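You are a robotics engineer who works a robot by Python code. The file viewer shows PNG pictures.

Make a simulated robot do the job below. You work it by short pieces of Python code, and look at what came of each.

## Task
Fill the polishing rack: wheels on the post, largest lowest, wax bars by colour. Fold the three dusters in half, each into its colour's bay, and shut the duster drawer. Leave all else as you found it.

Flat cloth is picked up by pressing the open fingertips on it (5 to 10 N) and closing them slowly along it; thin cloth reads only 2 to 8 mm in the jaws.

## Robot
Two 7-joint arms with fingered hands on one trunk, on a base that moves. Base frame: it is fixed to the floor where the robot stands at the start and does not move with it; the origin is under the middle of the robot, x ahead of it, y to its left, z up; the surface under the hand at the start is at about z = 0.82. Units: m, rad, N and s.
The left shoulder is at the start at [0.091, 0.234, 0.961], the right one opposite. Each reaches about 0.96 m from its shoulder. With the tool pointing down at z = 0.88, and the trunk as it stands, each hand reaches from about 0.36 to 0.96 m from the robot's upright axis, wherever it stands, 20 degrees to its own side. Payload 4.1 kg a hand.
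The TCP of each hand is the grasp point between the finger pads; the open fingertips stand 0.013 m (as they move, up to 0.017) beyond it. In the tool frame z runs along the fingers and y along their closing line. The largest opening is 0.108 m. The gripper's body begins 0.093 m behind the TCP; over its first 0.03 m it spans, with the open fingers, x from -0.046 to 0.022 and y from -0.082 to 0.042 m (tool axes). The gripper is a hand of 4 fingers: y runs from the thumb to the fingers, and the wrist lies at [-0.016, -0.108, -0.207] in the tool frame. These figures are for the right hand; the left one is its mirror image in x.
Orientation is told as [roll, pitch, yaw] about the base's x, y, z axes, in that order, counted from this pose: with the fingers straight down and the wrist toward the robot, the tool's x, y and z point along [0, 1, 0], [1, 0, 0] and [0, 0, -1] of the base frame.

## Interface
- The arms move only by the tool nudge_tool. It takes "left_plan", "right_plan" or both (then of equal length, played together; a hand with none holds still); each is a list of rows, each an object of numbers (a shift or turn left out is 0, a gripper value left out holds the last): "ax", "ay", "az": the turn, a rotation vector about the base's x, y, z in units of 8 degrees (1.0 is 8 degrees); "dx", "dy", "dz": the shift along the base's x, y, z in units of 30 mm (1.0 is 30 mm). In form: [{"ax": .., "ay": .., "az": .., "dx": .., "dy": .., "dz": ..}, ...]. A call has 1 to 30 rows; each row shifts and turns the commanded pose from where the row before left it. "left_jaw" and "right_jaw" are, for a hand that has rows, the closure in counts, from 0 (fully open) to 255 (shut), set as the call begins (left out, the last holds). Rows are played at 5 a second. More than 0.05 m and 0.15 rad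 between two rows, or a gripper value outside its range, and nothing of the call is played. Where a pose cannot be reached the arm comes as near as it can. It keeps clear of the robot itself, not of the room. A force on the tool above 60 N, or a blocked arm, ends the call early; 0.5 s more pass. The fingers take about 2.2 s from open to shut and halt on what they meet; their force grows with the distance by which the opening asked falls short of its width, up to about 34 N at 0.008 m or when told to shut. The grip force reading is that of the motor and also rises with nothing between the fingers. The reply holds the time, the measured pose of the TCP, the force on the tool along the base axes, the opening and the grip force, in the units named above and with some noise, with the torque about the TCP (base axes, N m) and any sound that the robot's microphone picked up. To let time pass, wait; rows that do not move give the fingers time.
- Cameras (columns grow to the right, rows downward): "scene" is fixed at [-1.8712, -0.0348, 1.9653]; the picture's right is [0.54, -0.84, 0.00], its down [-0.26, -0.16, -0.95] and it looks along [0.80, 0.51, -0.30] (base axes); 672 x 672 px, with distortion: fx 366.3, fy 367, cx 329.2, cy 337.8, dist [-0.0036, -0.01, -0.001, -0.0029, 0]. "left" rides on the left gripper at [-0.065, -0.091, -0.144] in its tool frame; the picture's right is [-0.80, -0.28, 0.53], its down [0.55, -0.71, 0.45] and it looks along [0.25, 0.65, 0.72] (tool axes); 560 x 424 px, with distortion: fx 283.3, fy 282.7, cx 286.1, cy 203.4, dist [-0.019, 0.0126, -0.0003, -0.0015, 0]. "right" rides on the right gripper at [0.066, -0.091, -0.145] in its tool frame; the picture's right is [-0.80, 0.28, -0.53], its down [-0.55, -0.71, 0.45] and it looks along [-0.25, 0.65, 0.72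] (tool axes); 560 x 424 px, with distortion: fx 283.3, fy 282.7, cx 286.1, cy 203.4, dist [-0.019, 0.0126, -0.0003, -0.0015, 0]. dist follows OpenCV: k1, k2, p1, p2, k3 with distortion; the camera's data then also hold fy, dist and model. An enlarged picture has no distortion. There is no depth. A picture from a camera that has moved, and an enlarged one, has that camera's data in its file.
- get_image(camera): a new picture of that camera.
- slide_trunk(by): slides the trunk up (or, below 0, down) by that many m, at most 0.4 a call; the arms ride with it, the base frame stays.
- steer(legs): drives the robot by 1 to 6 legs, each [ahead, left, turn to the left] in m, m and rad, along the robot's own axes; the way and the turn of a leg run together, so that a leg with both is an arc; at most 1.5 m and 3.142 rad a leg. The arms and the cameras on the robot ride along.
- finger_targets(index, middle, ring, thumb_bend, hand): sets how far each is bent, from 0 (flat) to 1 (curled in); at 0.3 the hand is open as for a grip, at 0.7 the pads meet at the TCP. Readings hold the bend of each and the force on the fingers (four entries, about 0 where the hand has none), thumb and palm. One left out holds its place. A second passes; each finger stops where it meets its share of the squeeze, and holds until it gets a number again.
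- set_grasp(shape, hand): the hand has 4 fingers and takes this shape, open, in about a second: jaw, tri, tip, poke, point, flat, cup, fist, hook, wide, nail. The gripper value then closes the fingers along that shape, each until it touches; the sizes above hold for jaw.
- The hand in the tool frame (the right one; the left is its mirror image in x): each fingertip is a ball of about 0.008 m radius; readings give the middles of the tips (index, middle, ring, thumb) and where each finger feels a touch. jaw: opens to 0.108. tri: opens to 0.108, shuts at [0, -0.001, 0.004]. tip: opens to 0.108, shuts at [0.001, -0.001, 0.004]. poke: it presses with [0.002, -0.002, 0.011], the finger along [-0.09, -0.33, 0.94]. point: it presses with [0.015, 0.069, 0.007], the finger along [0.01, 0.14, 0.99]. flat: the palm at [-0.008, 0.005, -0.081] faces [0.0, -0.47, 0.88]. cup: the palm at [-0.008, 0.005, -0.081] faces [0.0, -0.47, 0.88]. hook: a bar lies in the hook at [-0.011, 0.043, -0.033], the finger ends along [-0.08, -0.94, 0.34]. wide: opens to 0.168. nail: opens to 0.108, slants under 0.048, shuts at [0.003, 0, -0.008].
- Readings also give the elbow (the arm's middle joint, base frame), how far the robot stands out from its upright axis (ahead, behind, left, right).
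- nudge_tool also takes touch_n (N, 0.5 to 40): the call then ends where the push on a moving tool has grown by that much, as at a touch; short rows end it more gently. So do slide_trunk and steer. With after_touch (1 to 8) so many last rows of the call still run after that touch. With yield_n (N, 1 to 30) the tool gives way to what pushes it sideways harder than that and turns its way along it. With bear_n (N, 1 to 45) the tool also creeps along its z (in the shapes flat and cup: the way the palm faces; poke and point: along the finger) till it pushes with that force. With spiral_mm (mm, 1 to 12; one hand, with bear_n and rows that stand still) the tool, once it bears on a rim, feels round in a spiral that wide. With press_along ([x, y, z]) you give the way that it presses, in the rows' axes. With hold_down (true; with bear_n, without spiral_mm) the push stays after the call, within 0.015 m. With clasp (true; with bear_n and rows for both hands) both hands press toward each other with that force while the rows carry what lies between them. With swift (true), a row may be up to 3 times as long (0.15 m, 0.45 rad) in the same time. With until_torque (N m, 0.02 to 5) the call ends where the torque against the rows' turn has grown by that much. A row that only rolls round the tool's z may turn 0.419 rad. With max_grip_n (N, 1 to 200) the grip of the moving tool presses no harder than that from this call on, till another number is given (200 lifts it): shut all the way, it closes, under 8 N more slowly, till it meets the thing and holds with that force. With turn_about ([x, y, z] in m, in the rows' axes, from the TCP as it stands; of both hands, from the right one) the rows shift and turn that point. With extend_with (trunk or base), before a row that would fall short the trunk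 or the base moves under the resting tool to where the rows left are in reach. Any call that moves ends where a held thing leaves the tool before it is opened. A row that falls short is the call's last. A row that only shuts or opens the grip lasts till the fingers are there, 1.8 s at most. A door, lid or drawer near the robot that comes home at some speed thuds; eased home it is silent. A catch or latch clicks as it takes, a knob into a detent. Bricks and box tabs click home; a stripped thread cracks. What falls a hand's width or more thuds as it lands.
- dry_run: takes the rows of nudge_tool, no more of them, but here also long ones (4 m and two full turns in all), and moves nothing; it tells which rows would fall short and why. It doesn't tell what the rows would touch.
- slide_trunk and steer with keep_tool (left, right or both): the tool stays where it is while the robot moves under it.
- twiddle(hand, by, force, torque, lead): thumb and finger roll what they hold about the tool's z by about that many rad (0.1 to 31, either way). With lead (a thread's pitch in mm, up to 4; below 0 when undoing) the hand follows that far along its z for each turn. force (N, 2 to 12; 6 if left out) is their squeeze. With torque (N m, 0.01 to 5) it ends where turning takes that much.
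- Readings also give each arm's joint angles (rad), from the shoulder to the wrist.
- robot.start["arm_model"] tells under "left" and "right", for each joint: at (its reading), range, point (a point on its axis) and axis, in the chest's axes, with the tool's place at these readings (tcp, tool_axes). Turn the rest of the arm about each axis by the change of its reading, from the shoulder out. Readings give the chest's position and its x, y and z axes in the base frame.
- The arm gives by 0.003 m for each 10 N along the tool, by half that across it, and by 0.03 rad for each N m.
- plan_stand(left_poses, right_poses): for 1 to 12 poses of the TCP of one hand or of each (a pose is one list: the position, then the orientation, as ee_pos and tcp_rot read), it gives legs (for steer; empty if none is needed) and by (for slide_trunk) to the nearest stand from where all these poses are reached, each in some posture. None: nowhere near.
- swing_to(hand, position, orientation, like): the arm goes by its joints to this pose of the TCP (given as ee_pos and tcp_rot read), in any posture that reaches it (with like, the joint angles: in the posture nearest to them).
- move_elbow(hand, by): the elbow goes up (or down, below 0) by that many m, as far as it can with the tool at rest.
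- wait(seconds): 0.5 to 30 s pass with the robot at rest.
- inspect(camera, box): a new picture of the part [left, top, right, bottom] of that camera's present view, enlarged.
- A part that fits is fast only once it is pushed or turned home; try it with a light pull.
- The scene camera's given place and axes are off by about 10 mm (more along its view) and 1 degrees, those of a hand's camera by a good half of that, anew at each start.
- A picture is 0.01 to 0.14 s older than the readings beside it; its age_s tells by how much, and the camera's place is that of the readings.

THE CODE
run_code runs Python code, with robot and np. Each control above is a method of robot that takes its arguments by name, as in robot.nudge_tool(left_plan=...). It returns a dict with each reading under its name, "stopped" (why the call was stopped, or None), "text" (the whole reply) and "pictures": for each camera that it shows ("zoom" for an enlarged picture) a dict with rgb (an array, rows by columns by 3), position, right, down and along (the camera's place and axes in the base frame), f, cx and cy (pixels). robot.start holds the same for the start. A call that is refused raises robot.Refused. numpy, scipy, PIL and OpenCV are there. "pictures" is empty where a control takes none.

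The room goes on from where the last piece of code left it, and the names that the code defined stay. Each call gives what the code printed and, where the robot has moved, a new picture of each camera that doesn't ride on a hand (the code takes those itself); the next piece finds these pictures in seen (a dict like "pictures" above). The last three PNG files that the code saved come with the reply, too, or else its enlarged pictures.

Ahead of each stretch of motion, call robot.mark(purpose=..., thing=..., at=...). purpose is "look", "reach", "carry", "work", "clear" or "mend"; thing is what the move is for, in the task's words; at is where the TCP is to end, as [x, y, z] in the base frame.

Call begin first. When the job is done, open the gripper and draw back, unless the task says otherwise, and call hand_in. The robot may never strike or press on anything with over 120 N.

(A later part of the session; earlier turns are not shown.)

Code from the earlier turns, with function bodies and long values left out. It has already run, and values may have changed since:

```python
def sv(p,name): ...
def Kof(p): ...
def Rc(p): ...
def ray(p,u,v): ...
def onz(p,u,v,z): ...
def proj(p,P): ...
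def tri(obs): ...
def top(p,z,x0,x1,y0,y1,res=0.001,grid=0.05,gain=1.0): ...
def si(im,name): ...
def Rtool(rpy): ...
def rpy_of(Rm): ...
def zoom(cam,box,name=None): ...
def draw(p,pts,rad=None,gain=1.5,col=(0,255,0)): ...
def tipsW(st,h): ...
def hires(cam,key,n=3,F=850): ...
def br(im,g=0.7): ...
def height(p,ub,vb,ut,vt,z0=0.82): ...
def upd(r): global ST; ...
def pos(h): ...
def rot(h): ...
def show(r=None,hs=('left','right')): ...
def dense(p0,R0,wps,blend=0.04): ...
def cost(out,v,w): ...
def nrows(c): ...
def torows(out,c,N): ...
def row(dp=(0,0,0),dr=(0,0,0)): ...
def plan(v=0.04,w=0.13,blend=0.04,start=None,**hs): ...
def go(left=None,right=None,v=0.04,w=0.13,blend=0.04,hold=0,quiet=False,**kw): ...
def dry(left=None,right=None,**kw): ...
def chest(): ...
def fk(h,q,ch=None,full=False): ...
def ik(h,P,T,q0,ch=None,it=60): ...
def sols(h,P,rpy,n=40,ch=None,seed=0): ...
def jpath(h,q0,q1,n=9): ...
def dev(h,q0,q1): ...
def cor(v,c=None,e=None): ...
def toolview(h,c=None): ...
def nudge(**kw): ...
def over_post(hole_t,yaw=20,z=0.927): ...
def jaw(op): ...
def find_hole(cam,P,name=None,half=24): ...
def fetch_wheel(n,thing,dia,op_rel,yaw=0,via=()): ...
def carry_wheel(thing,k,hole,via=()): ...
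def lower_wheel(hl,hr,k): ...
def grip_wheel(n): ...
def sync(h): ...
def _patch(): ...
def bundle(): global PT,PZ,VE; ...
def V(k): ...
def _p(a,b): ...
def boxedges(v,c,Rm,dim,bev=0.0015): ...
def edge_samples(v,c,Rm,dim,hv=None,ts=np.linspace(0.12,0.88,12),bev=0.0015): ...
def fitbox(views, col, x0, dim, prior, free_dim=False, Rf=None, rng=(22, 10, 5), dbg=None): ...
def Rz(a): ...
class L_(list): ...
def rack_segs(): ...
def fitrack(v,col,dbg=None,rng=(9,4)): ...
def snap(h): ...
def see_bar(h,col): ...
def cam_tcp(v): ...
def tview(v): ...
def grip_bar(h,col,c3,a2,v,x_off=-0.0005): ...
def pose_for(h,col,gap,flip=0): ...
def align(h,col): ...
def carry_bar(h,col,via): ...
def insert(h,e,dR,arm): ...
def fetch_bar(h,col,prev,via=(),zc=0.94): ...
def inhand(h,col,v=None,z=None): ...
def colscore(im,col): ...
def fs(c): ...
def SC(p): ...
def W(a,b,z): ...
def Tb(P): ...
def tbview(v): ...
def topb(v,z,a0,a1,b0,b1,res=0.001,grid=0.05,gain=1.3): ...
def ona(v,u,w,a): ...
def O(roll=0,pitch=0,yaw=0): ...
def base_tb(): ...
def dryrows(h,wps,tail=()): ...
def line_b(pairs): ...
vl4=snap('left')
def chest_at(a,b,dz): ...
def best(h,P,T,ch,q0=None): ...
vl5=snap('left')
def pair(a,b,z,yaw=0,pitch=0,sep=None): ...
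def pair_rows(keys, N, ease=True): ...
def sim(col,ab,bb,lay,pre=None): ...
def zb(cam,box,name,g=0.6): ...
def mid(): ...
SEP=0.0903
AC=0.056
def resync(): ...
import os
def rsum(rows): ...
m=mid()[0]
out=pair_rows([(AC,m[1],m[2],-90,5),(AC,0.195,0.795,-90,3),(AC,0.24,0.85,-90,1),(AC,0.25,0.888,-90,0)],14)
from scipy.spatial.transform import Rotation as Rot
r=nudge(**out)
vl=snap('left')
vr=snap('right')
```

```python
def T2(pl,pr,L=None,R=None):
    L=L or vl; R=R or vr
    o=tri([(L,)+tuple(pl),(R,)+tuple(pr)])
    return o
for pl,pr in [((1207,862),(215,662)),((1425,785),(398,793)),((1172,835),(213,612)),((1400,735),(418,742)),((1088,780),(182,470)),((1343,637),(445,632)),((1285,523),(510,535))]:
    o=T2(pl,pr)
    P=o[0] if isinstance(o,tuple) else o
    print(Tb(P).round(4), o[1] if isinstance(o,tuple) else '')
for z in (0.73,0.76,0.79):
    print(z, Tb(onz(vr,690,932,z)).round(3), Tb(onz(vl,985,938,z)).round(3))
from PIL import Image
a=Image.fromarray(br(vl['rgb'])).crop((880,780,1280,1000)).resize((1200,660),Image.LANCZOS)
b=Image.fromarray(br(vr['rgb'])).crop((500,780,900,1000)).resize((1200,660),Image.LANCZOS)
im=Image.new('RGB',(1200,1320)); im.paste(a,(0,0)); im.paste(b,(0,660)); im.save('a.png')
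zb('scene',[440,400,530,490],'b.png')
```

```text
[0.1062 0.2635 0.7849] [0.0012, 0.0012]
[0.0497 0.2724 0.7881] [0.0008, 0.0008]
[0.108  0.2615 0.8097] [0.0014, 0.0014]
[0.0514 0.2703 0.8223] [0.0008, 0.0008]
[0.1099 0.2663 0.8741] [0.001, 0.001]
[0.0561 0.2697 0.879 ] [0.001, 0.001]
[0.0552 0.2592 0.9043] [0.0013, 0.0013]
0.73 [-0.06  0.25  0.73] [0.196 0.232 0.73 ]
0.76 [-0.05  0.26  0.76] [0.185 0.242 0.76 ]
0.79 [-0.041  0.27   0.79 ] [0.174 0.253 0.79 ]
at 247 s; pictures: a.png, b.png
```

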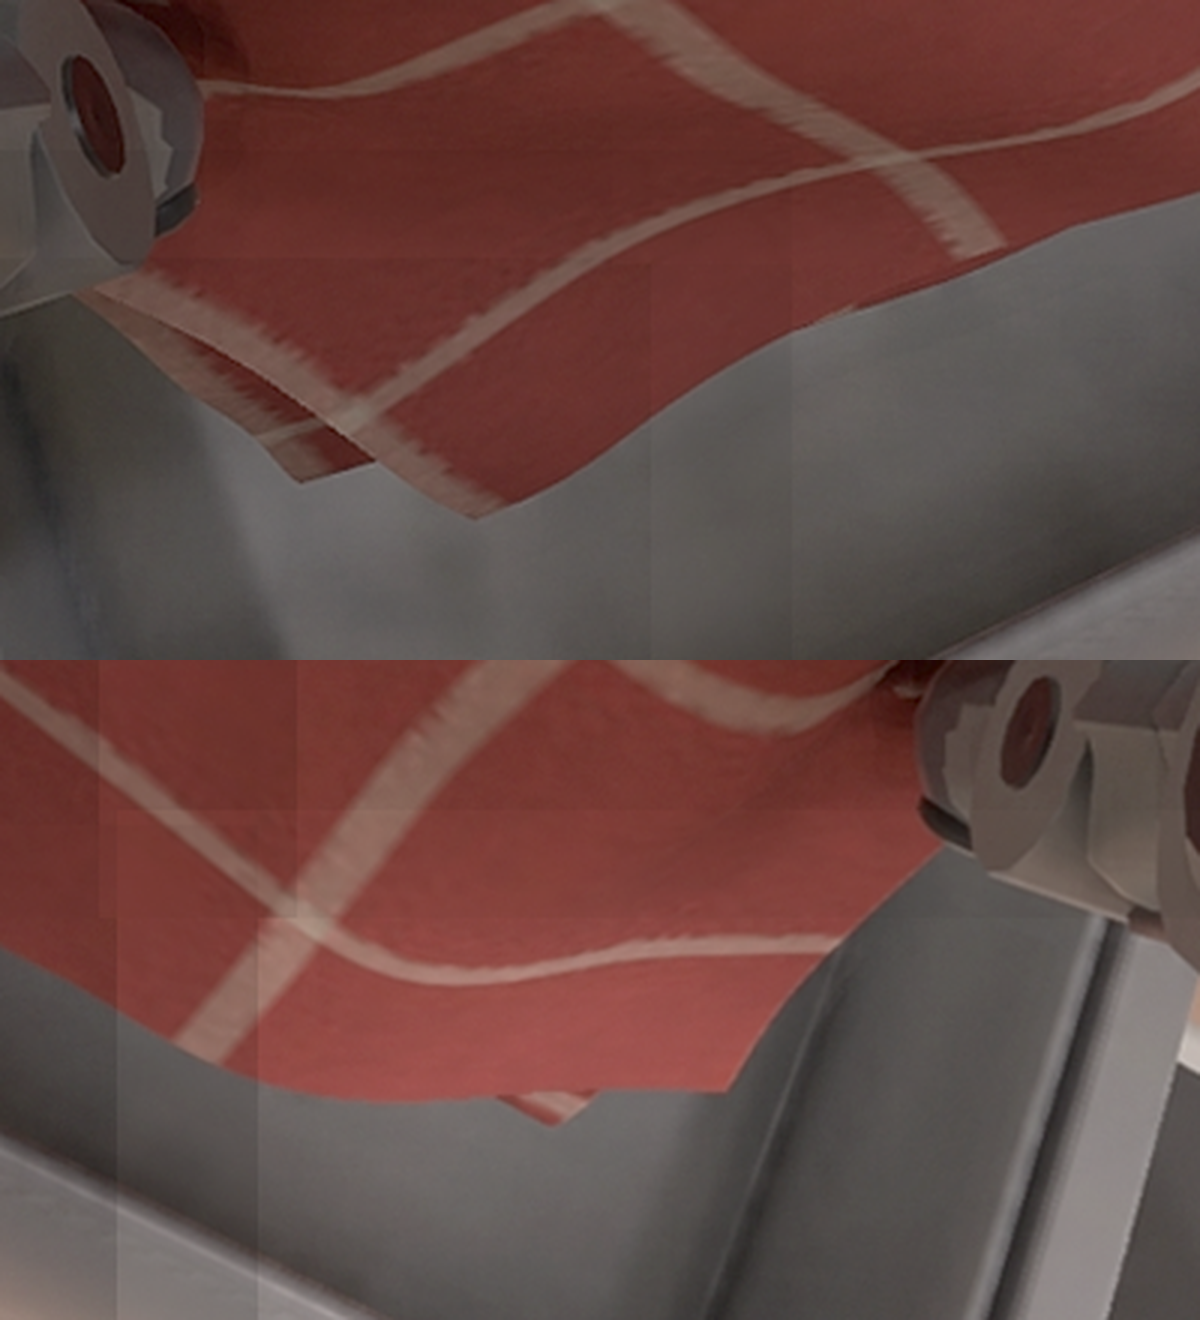

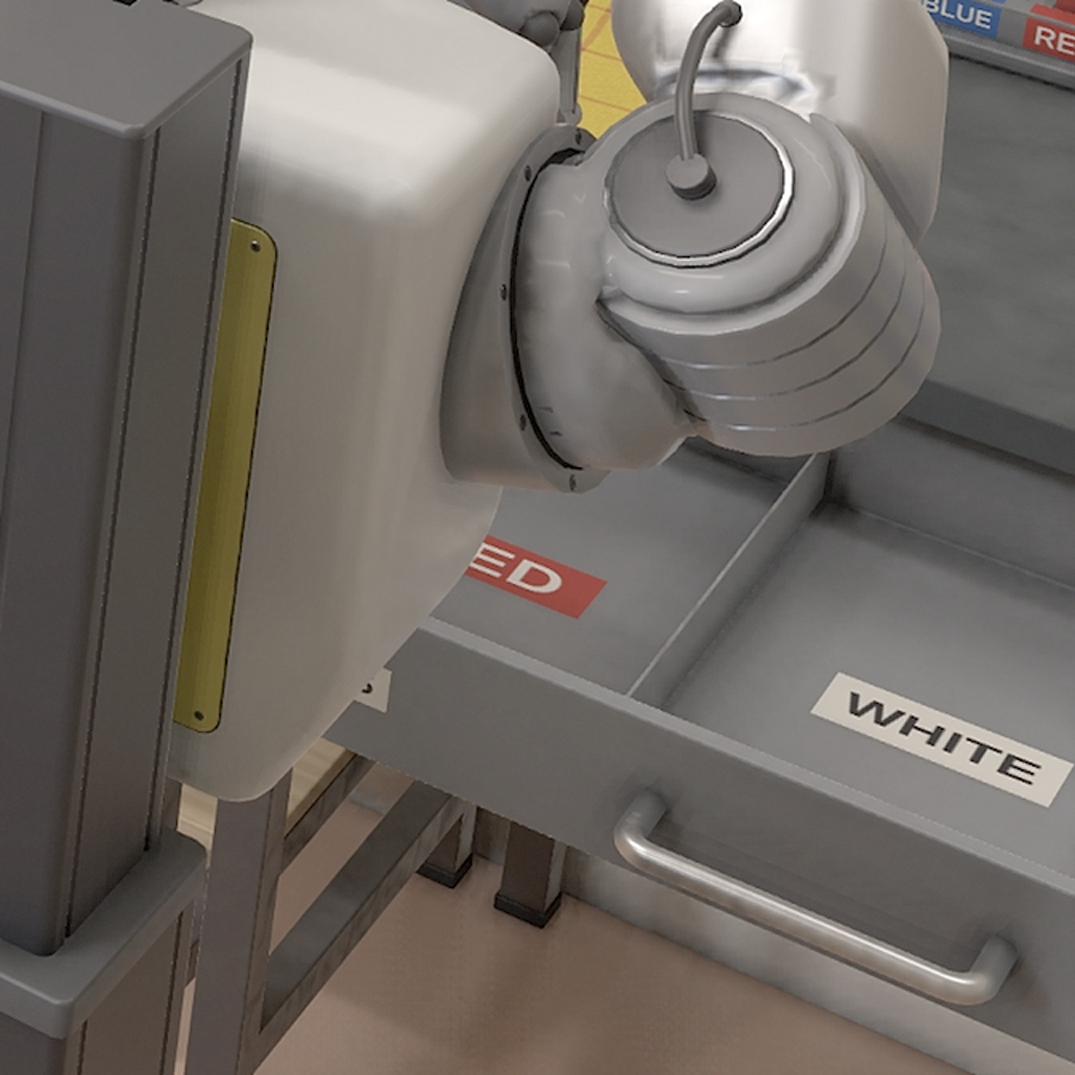

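```python
a=Image.fromarray(br(vr['rgb'])).crop((0,500,400,820)).resize((1200,960),Image.LANCZOS); a.save('a.png')
a=Image.fromarray(br(vl['rgb'])).crop((1280,620,1680,860)).resize((1200,720),Image.LANCZOS); a.save('b.png')
for z in (0.73,0.745,0.76,0.775,0.79):
    P=onz(vl,1157,886,z)
    print(z, Tb(P).round(3), np.round(proj(vr,P)))
print(tbview(vl).keys() if isinstance(tbview(vl),dict) else '')
print(Tb(vl['position']),Tb(vr['position']))
```

```text
0.73 [0.13  0.244 0.73 ] [[192. 642.]]
0.745 [0.128 0.249 0.745] [[186. 637.]]
0.76 [0.125 0.254 0.76 ] [[179. 632.]]
0.775 [0.123 0.258 0.775] [[172. 625.]]
0.79 [0.121 0.263 0.79 ] [[163. 619.]]
dict_keys(['rgb', 'f', 'cx', 'cy', 'position', 'right', 'down', 'along', 'cam', 'sd'])
[0.0831 0.3417 1.0382] [0.0374 0.3509 1.0416]
at 247 s; pictures: a.png, b.png
```

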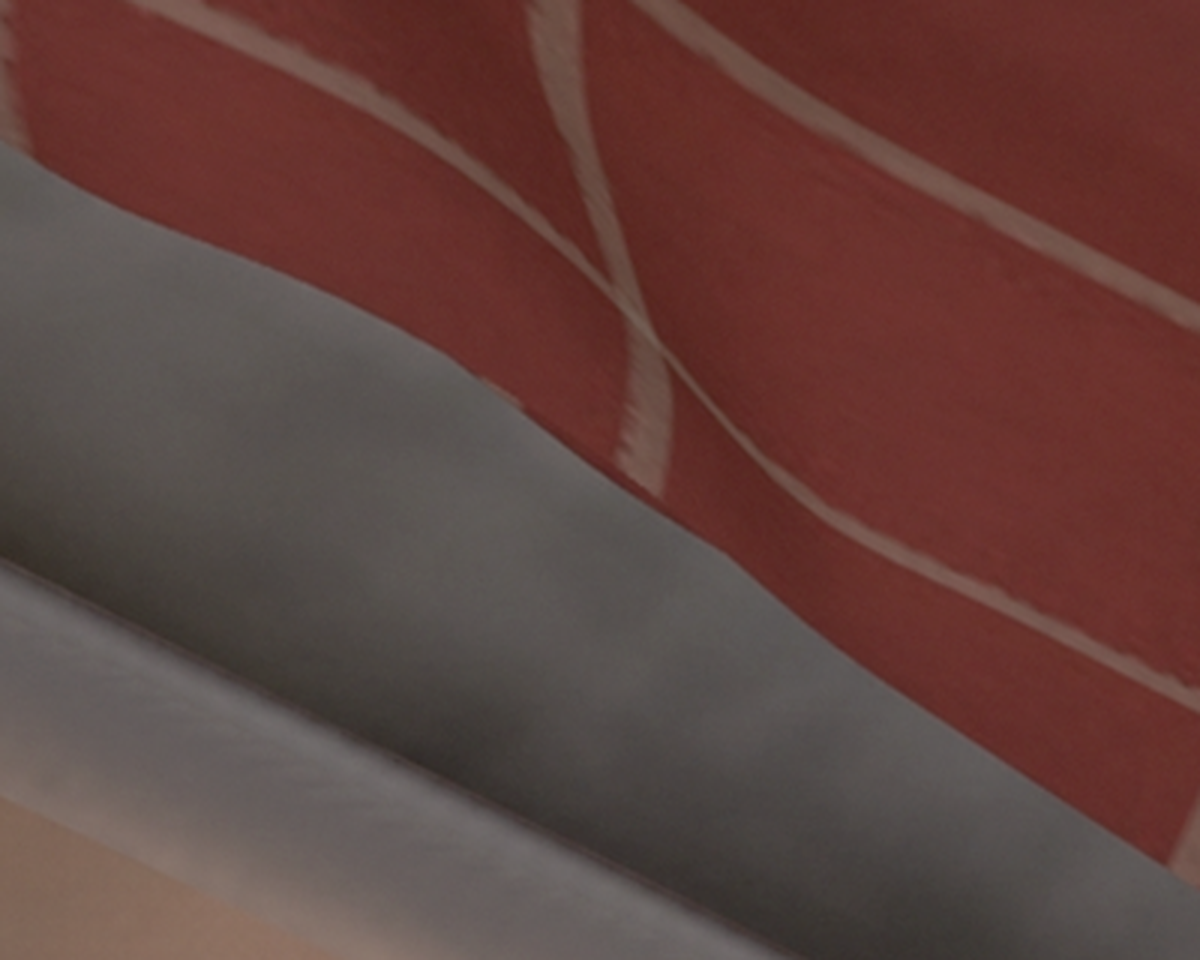

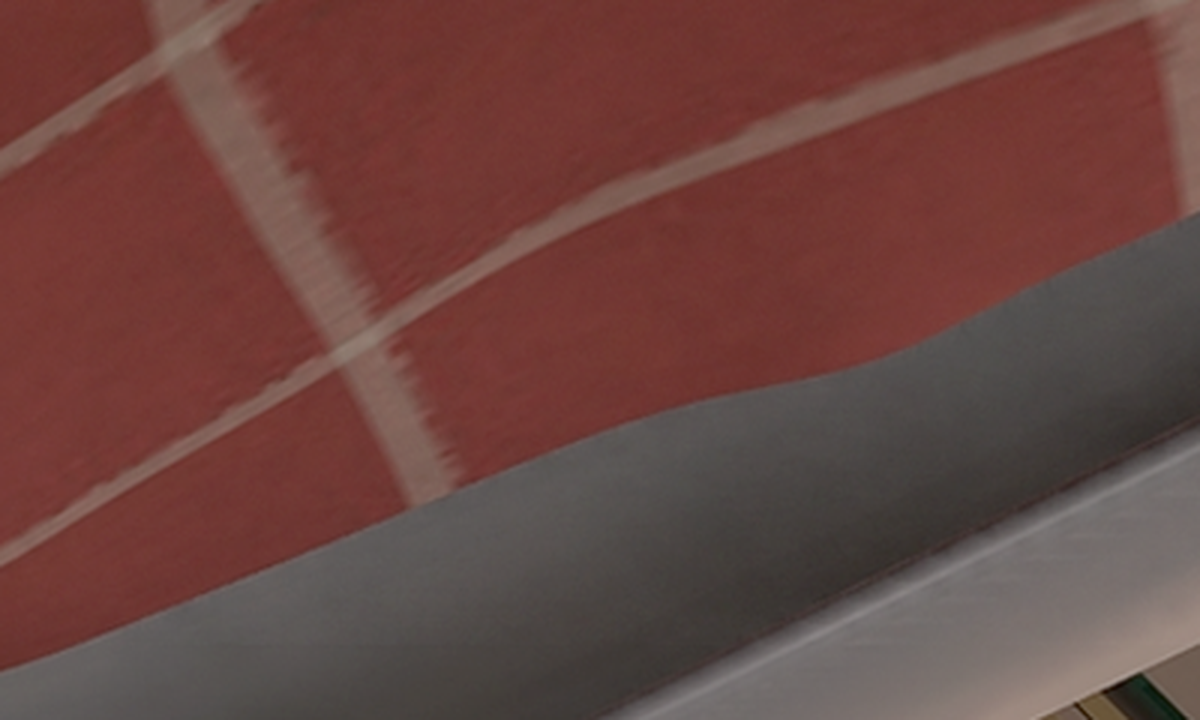

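```python
views=[k for k,v in list(globals().items()) if isinstance(v,dict) and 'rgb' in v and 'position' in v]
for k in views:
    v=globals()[k]; print(k, v['rgb'].shape, Tb(np.array(v['position'])).round(2), end=' | ')
```

```text
L0 (424, 560, 3) [0.46 0.16 1.07] | R0 (424, 560, 3) [ 0.38 -0.24  1.1 ] | S1 (672, 672, 3) [-1.83 -0.38  1.97] | S2 (672, 672, 3) [-1.83 -0.38  1.97] | S3 (672, 672, 3) [-1.83 -0.38  1.97] | S4 (672, 672, 3) [-1.83 -0.38  1.97] | p (672, 672, 3) [-1.83 -0.38  1.97] | v (672, 672, 3) [-1.83 -0.38  1.97] | LZ1 (420, 560, 3) [0.46 0.16 1.07] | LZ2 (420, 560, 3) [0.46 0.16 1.07] | RZ1 (420, 560, 3) [ 0.38 -0.24  1.1 ] | l0 (1272, 1680, 3) [0.46 0.17 1.08] | l1 (1272, 1680, 3) [0.48 0.5  1.13] | full (672, 672, 3) [-1.83 -0.38  1.95] | S5 (672, 672, 3) [-1.83 -0.38  1.97] | vl (1272, 1680, 3) [0.08 0.34 1.04] | vr (1272, 1680, 3) [0.04 0.35 1.04] | vr2 (1272, 1680, 3) [-0.03  0.04  0.85] | vl3 (1272, 1680, 3) [-0.14  0.14  1.17] | vl4 (1272, 1680, 3) [-0.14  0.14  1.17] | vr4 (1272, 1680, 3) [-0.22  0.04  0.79] | t (1272, 1680, 3) [-0.21  0.1   1.32] | S6 (672, 672, 3) [-1.83 -0.38  1.95] | vl5 (1272, 1680, 3) [-0.19  0.14  1.32] | tl (1272, 1680, 3) [0.02 0.33 1.07] | tr (1272, 1680, 3) [-0.03  0.33  1.07] |
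at 247 s; pictures: none, as the robot has not moved
```

```python
for nm,v in (('a.png',vl5),('b.png',vl4)):
    o=topb(v,0.8235,0.18,0.56,-0.42,0.40,res=0.0006,grid=0.05,gain=1.3)
    print(type(o))
    if isinstance(o,np.ndarray): si(o,nm)
    else: o.save(nm)
```

```text
<class 'numpy.ndarray'>
<class 'numpy.ndarray'>
at 247 s; pictures: a.png, b.png
```

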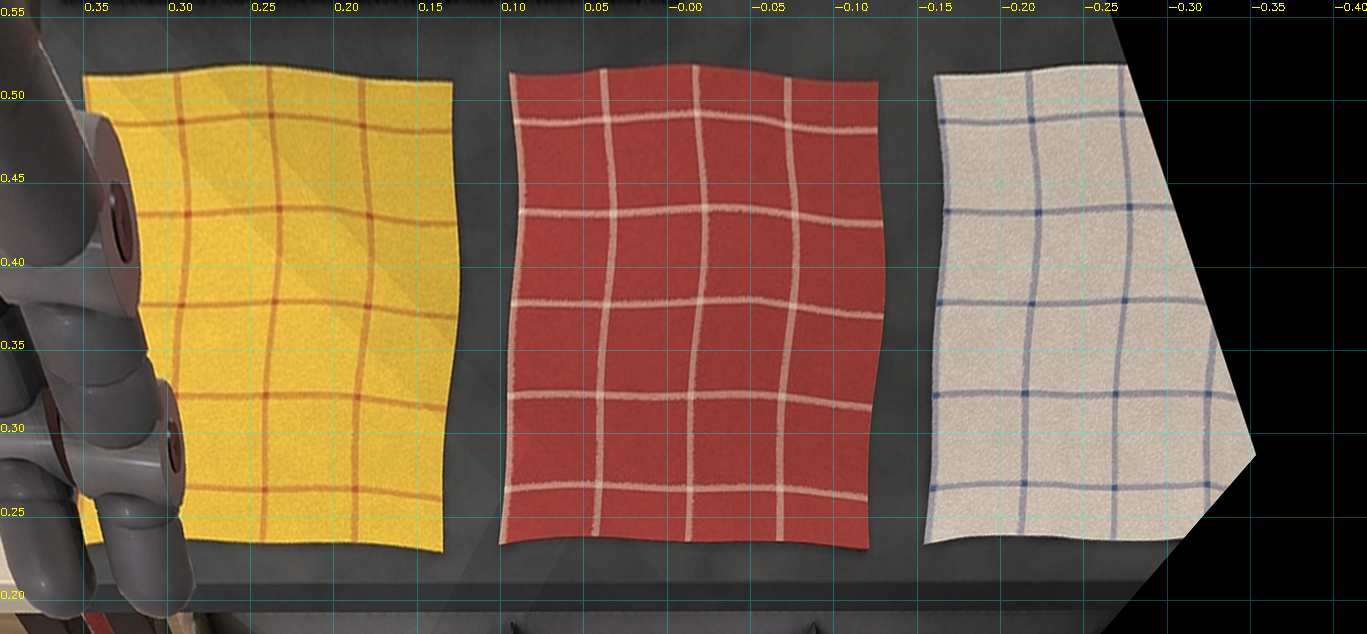

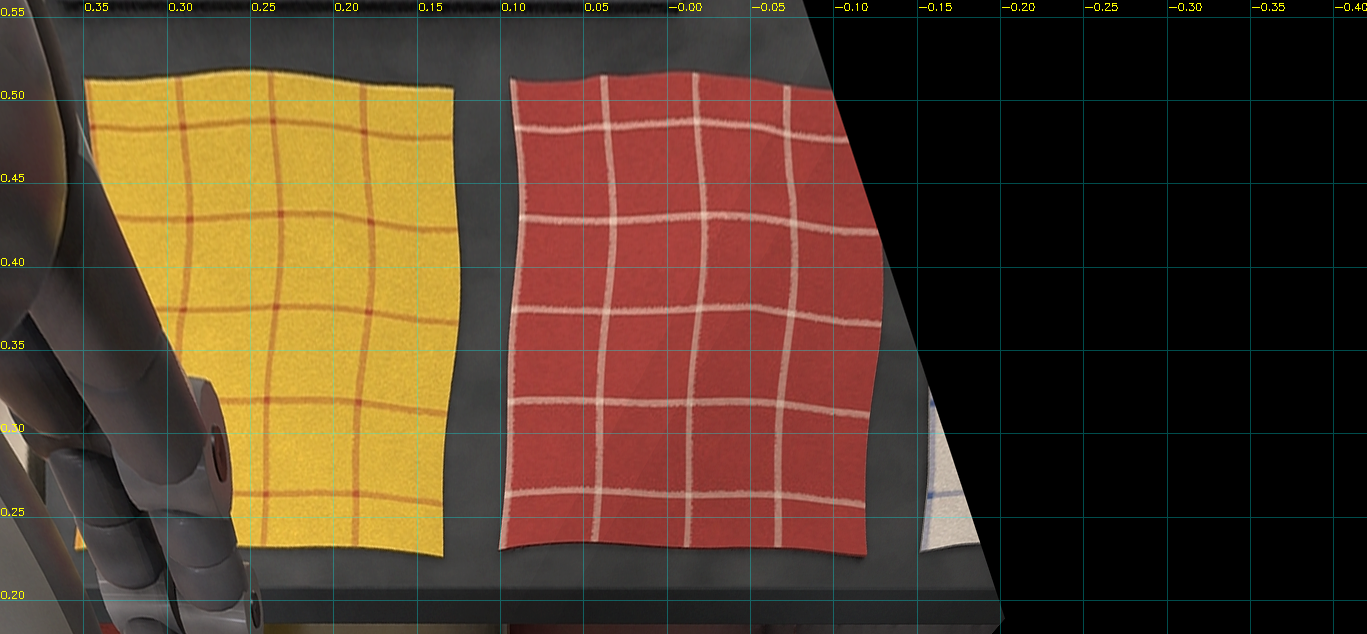

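```python
out=pair_rows([(AC,0.25,0.888,-90,0),(AC,0.245,0.868,-90,0),(AC,0.222,0.846,-90,0),(AC,0.195,0.832,-90,0)],9)
r=robot.dry_run(**out); print(r['text'][:200])
if 'every row' in r['text']:
    robot.mark(purpose="carry",thing="red duster",at=[float(x) for x in W(AC+SEP,0.195,0.832)])
    r=nudge(**out); show(r)
    vl=snap('left'); vr=snap('right')
    si(br(vl['rgb']),'a.png'); si(br(vr['rgb']),'b.png')
```

```text
every row is in reach
left fingertips at the last pose, as now bent (base frame): [[0.169, 0.162, 0.827], [0.188, 0.156, 0.828], [0.207, 0.164, 0.903], [0.181, 0.174, 0.829]]
right fingertips at the l
l p [0.1784 0.164  0.8331] rpy [   0.2   -0.7 -100.8] F [-0.3, -0.2, 0.0] T [-0.03, -0.04, -0.01] op 0.0005 g 7.1 ff [0.1, 0.0, 0.1, 0.1, 0.0, 0.0]
r p [0.0034 0.1997 0.8316] rpy [  -0.2   -0.3 -100.9] F [-0.2, 0.6, 0.6] T [-0.02, 0.0, 0.02] op 0.0006 g 6.8 ff [0.0, 0.0, 0.0, 0.0, 0.0, 0.1]
time_s: 249.4 | left joints allow a turn about the tool's z of: [2.618, 0.0] | right joints allow a turn about the tool's z of: [0.0, -4.189]
at 249 s; pictures: scene, a.png, b.png
```

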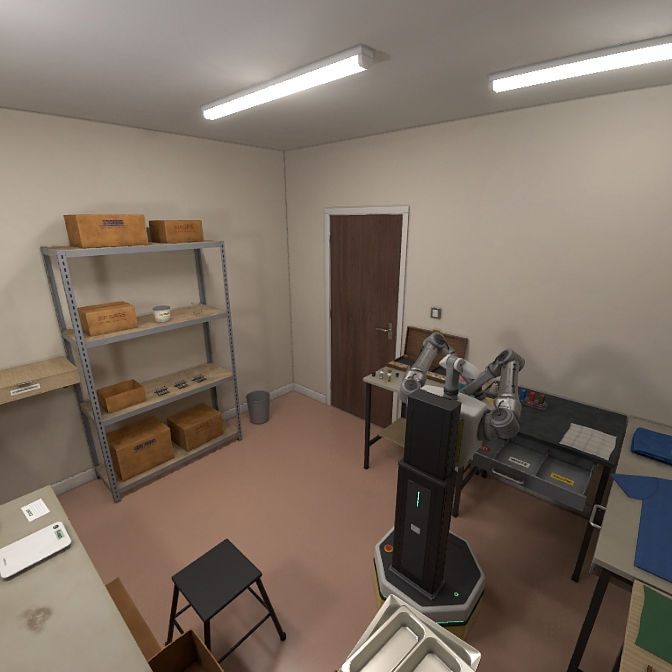

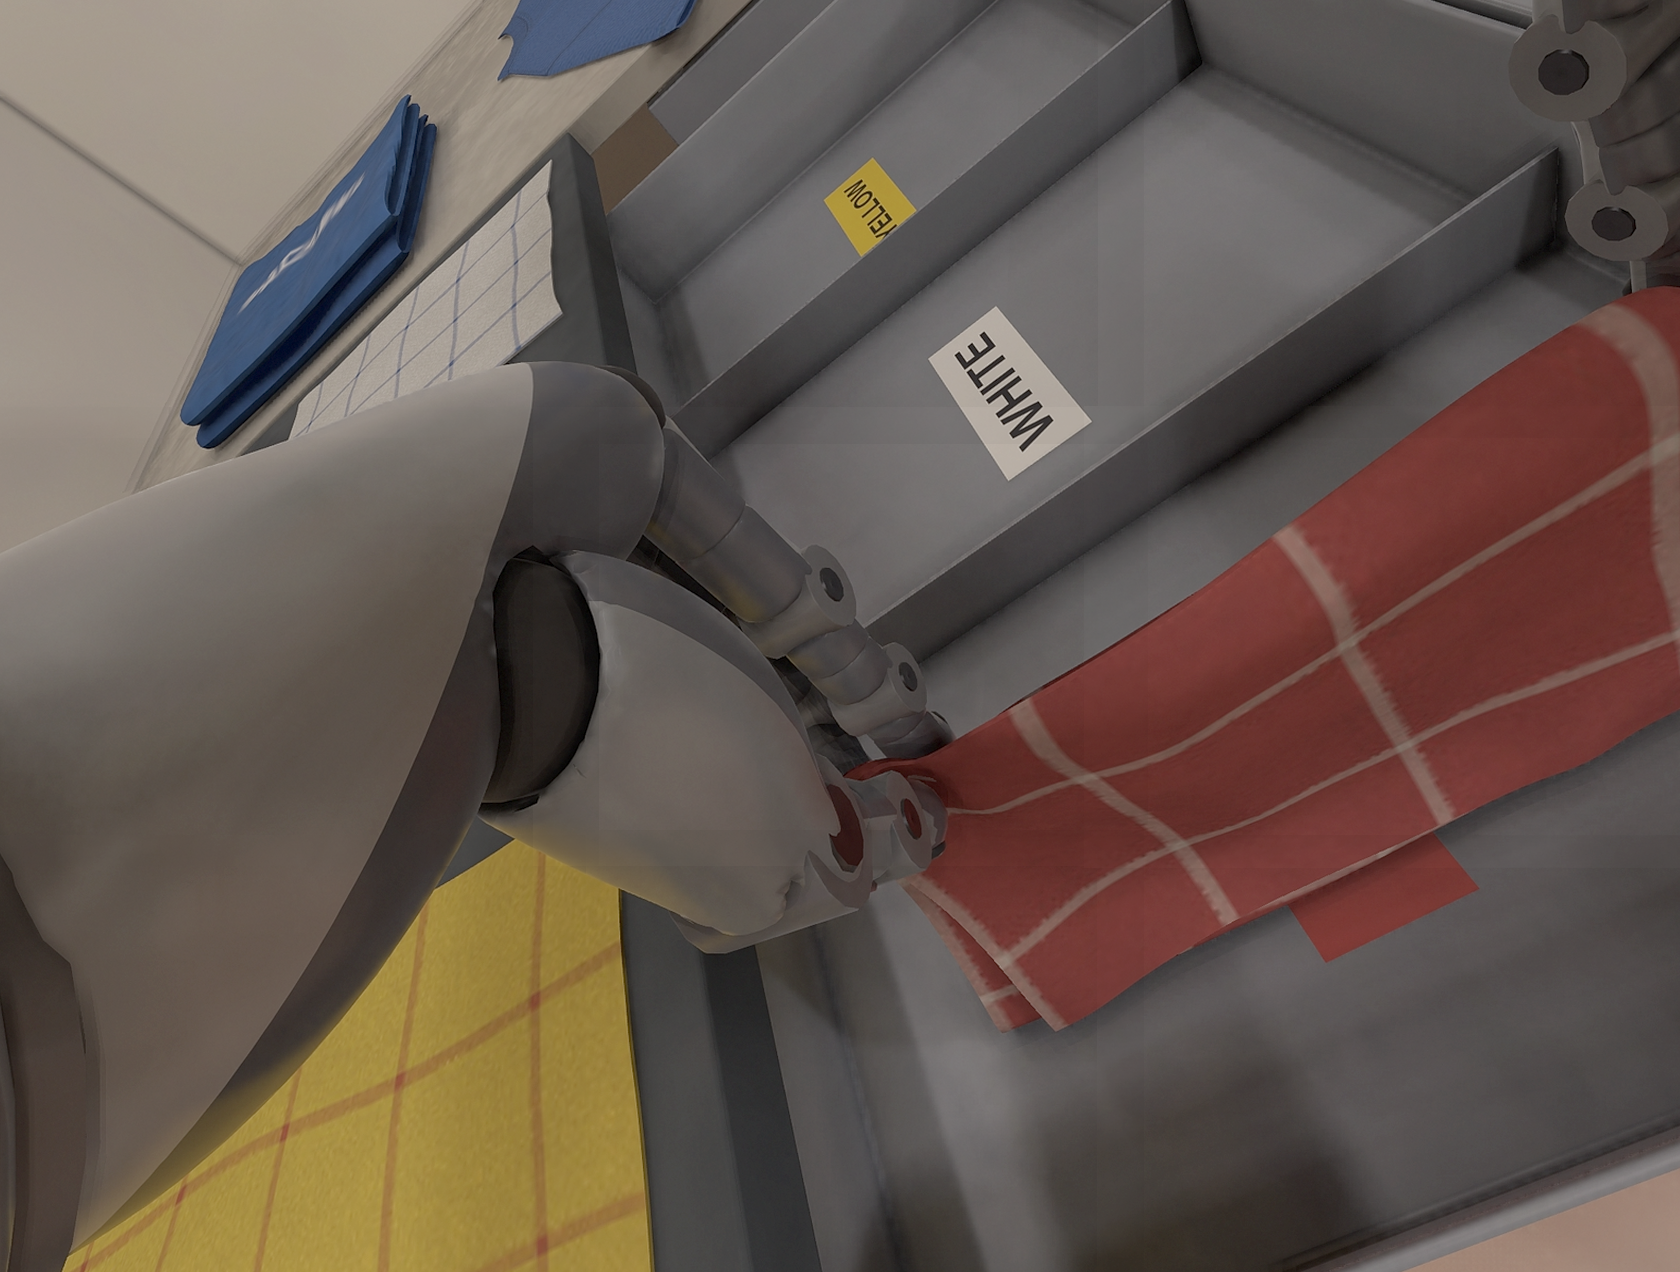

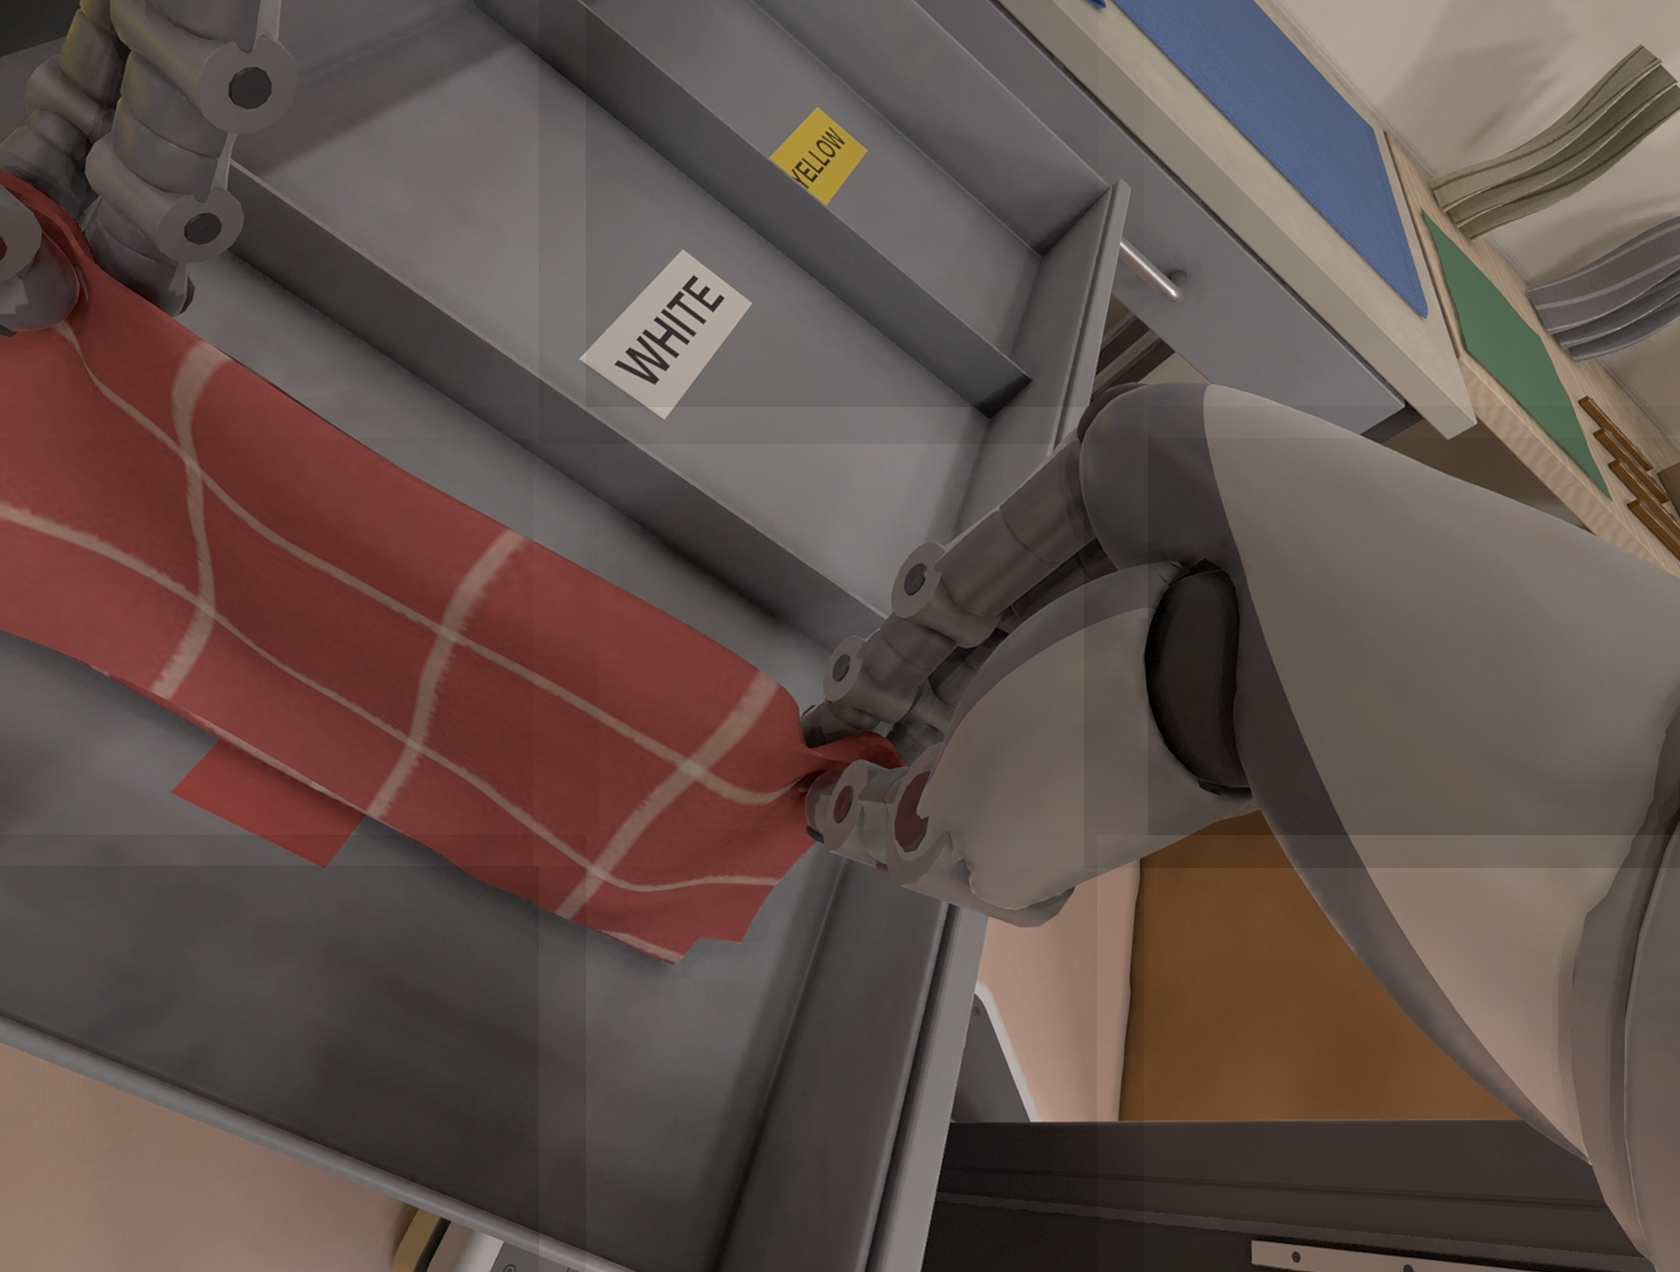

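```python
for pl,pr in [((1228,920),(163,694)),((1445,820),(375,815)),((1180,843),(207,612)),((1403,745),(412,745))]:
    o=T2(pl,pr); print(Tb(o[0]).round(4),o[1])
print('floor', Tb(onz(vl,1005,1031,0.723)).round(3), Tb(onz(vl,1057,1030,0.725)).round(3), Tb(onz(vr,677,963,0.724)).round(3), Tb(onz(vr,742,940,0.73)).round(3), Tb(onz(vr,290,775,0.724)).round(3))
print('label',Tb(onz(vl,1326,961,0.7205)).round(3),Tb(onz(vr,173,791,0.7205)).round(3), Tb(T2((1326,961),(173,791))[0]).round(4))
z1=robot.inspect(camera='right',box=[175,270,275,345])['pictures']['zoom']['rgb']
z2=robot.inspect(camera='left',box=[300,285,400,360])['pictures']['zoom']['rgb']
z3=robot.inspect(camera='left',box=[385,250,495,333])['pictures']['zoom']['rgb']
for z,n in ((z1,'a.png'),(z2,'b.png'),(z3,'c.png')):
    Image.fromarray(br(z)).resize((1120,840),Image.LANCZOS).save(n)
```

```text
[0.1104 0.219  0.7166] [0.0002, 0.0002]
[0.0497 0.222  0.7192] [0.0003, 0.0003]
[0.1071 0.2072 0.7517] [0.0008, 0.0008]
[0.0508 0.2133 0.7562] [0.0006, 0.0006]
floor [0.182 0.22  0.723] [0.167 0.226 0.725] [-0.046  0.222  0.724] [-0.06   0.208  0.73 ] [0.073 0.225 0.724]
label [0.094 0.239 0.72 ] [0.092 0.239 0.72 ] [0.0946 0.2361 0.7056]
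at 249 s; pictures: a.png, b.png, c.png
```

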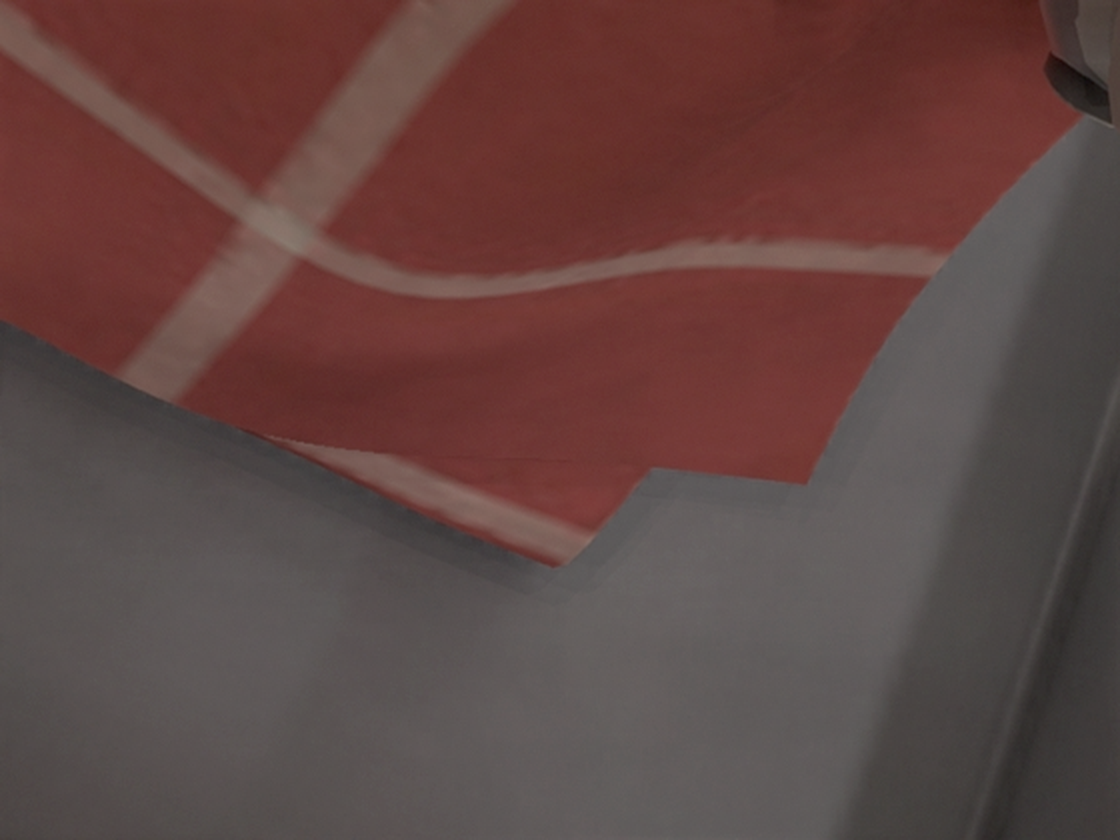

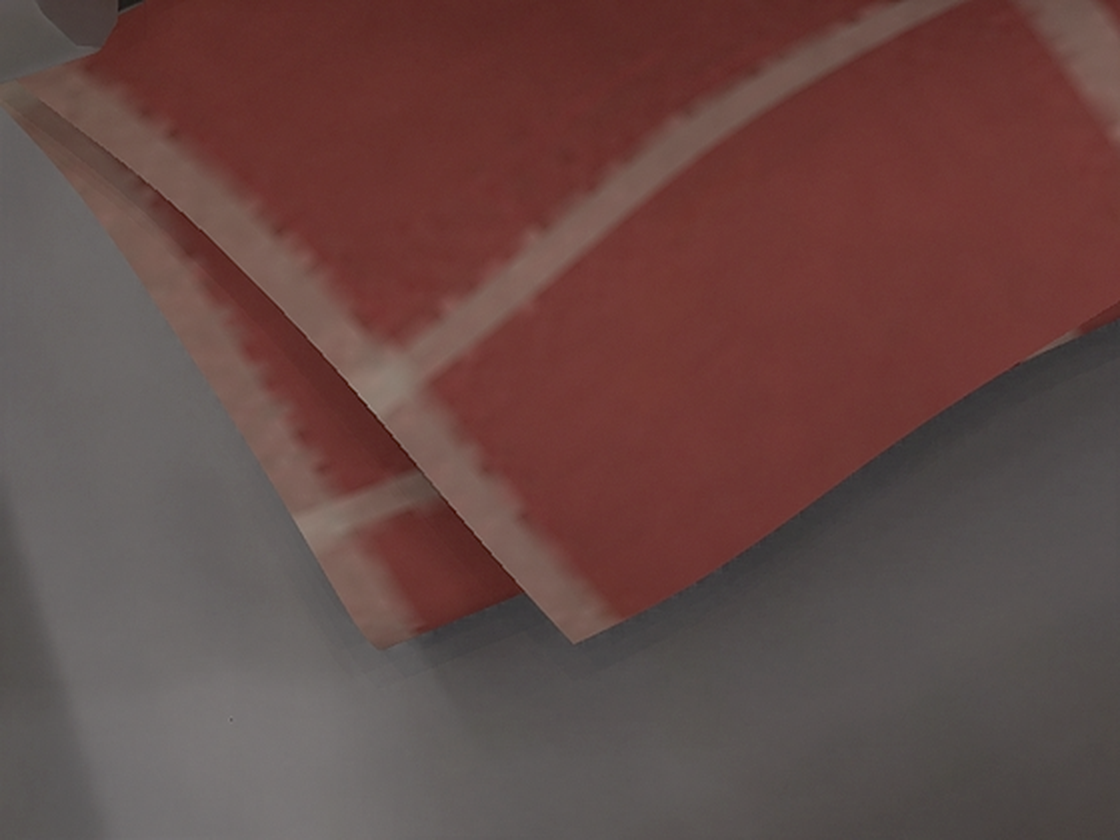

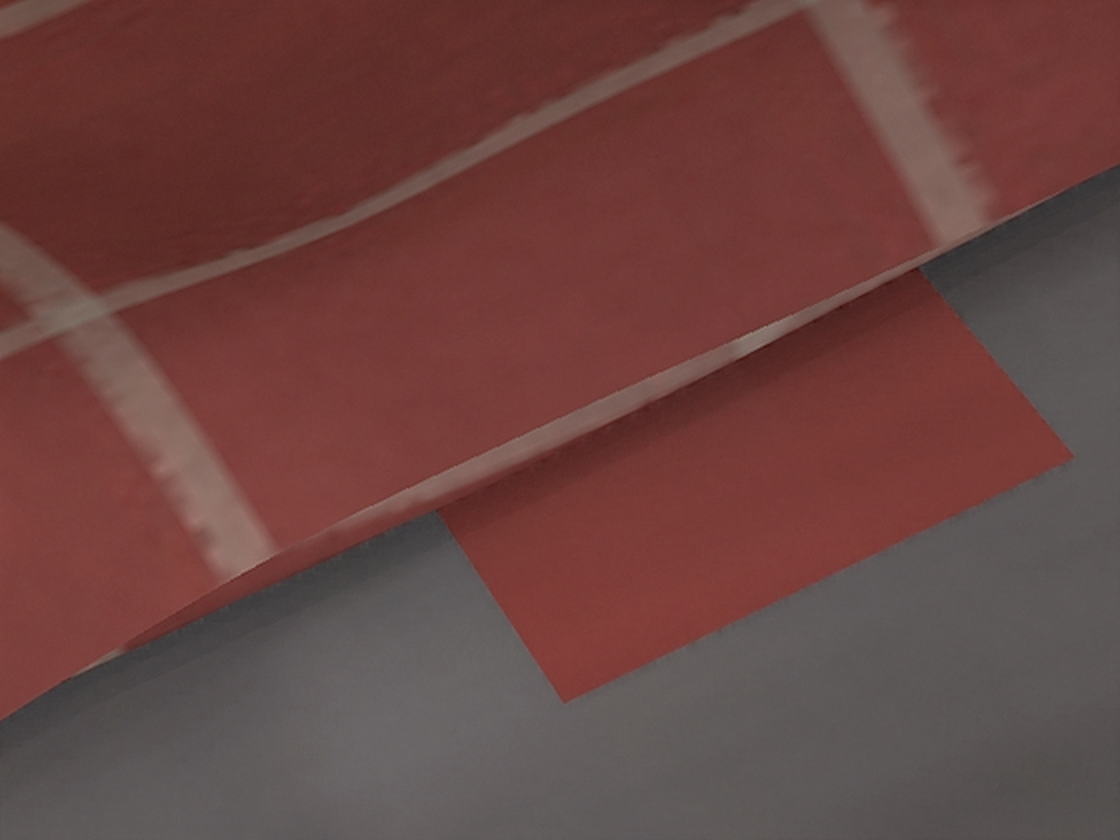

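```python
zb('scene',[462,425,522,485],'a.png')
```

```text
at 249 s; pictures: a.png
```

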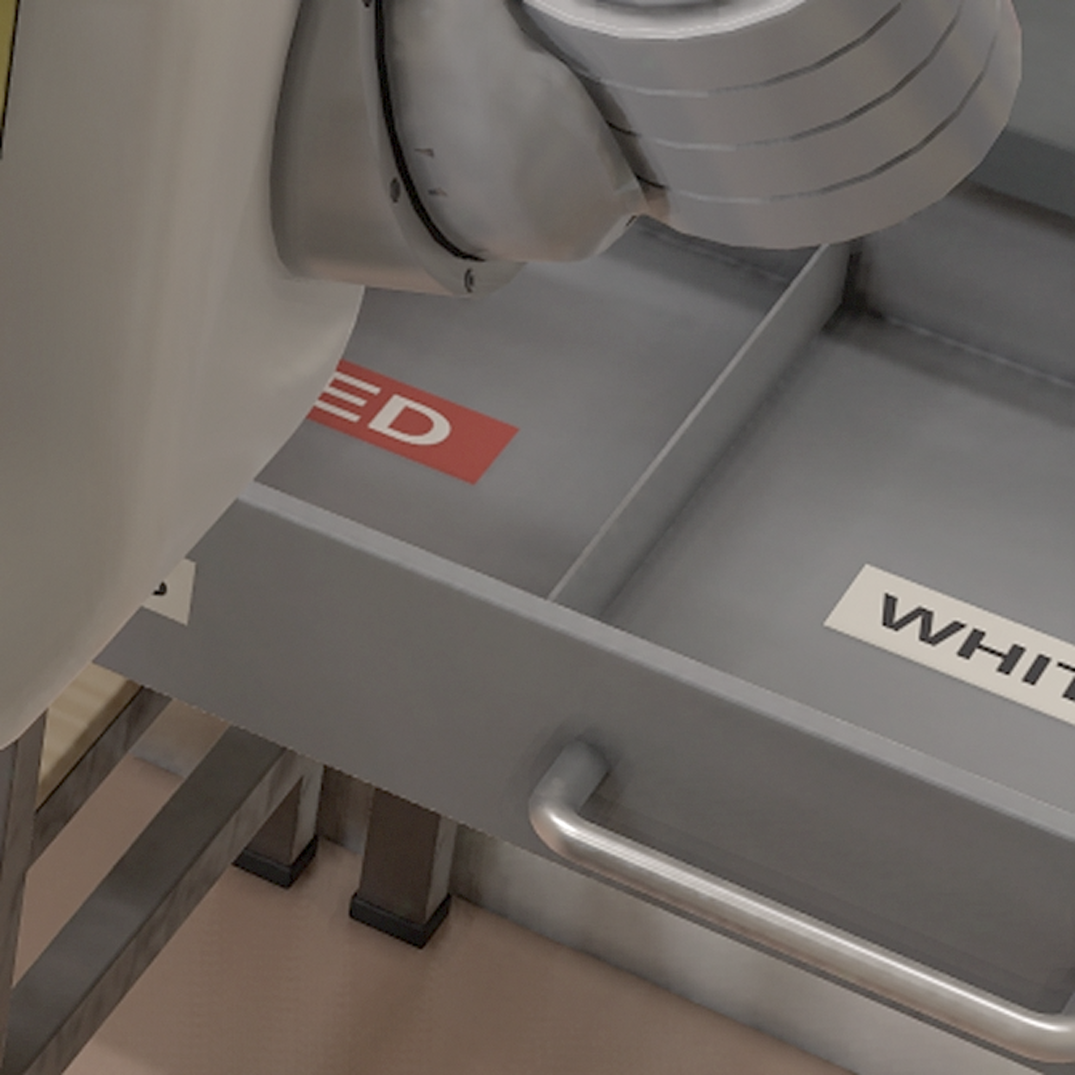

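```python
out=pair_rows([(AC,0.195,0.832,-90,0),(AC,0.177,0.80,-90,2),(AC,0.151,0.766,-90,4),(AC,0.134,0.741,-90,5)],11)
r=robot.dry_run(**out); print(r['text'][:600])
if 'every row' in r['text']:
    robot.mark(purpose="carry",thing="red duster",at=[float(x) for x in W(AC+SEP,0.134,0.741)])
    r=nudge(**out); show(r)
    vl=snap('left'); vr=snap('right')
    si(br(vl['rgb']),'a.png'); si(br(vr['rgb']),'b.png')
```

```text
every row is in reach
left fingertips at the last pose, as now bent (base frame): [[0.158, 0.102, 0.736], [0.176, 0.097, 0.737], [0.195, 0.098, 0.812], [0.169, 0.114, 0.739]]
right fingertips at the last pose, as now bent (base frame): [[0.002, 0.133, 0.737], [-0.016, 0.138, 0.738], [-0.033, 0.144, 0.813], [-0.004, 0.148, 0.739]]
l p [0.1697 0.1047 0.7411] rpy [   0.1    4.3 -100.9] F [0.0, 0.6, 0.7] T [0.02, -0.04, -0.01] op 0.0005 g 7.1 ff [0.0, 0.1, 0.0, 0.1, 0.0, 0.1]
r p [-0.0077  0.1396  0.7417] rpy [  -0.2    4.7 -100.8] F [0.2, 0.7, 0.9] T [0.01, 0.06, 0.01] op 0.0006 g 6.6 ff [0.0, 0.0, 0.1, 0.0, 0.0, 0.0]
time_s: 253.4 | left joints allow a turn about the tool's z of: [1.92, 0.0] | right joints allow a turn about the tool's z of: [0.0, -1.745]
at 253 s; pictures: scene, a.png, b.png
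```

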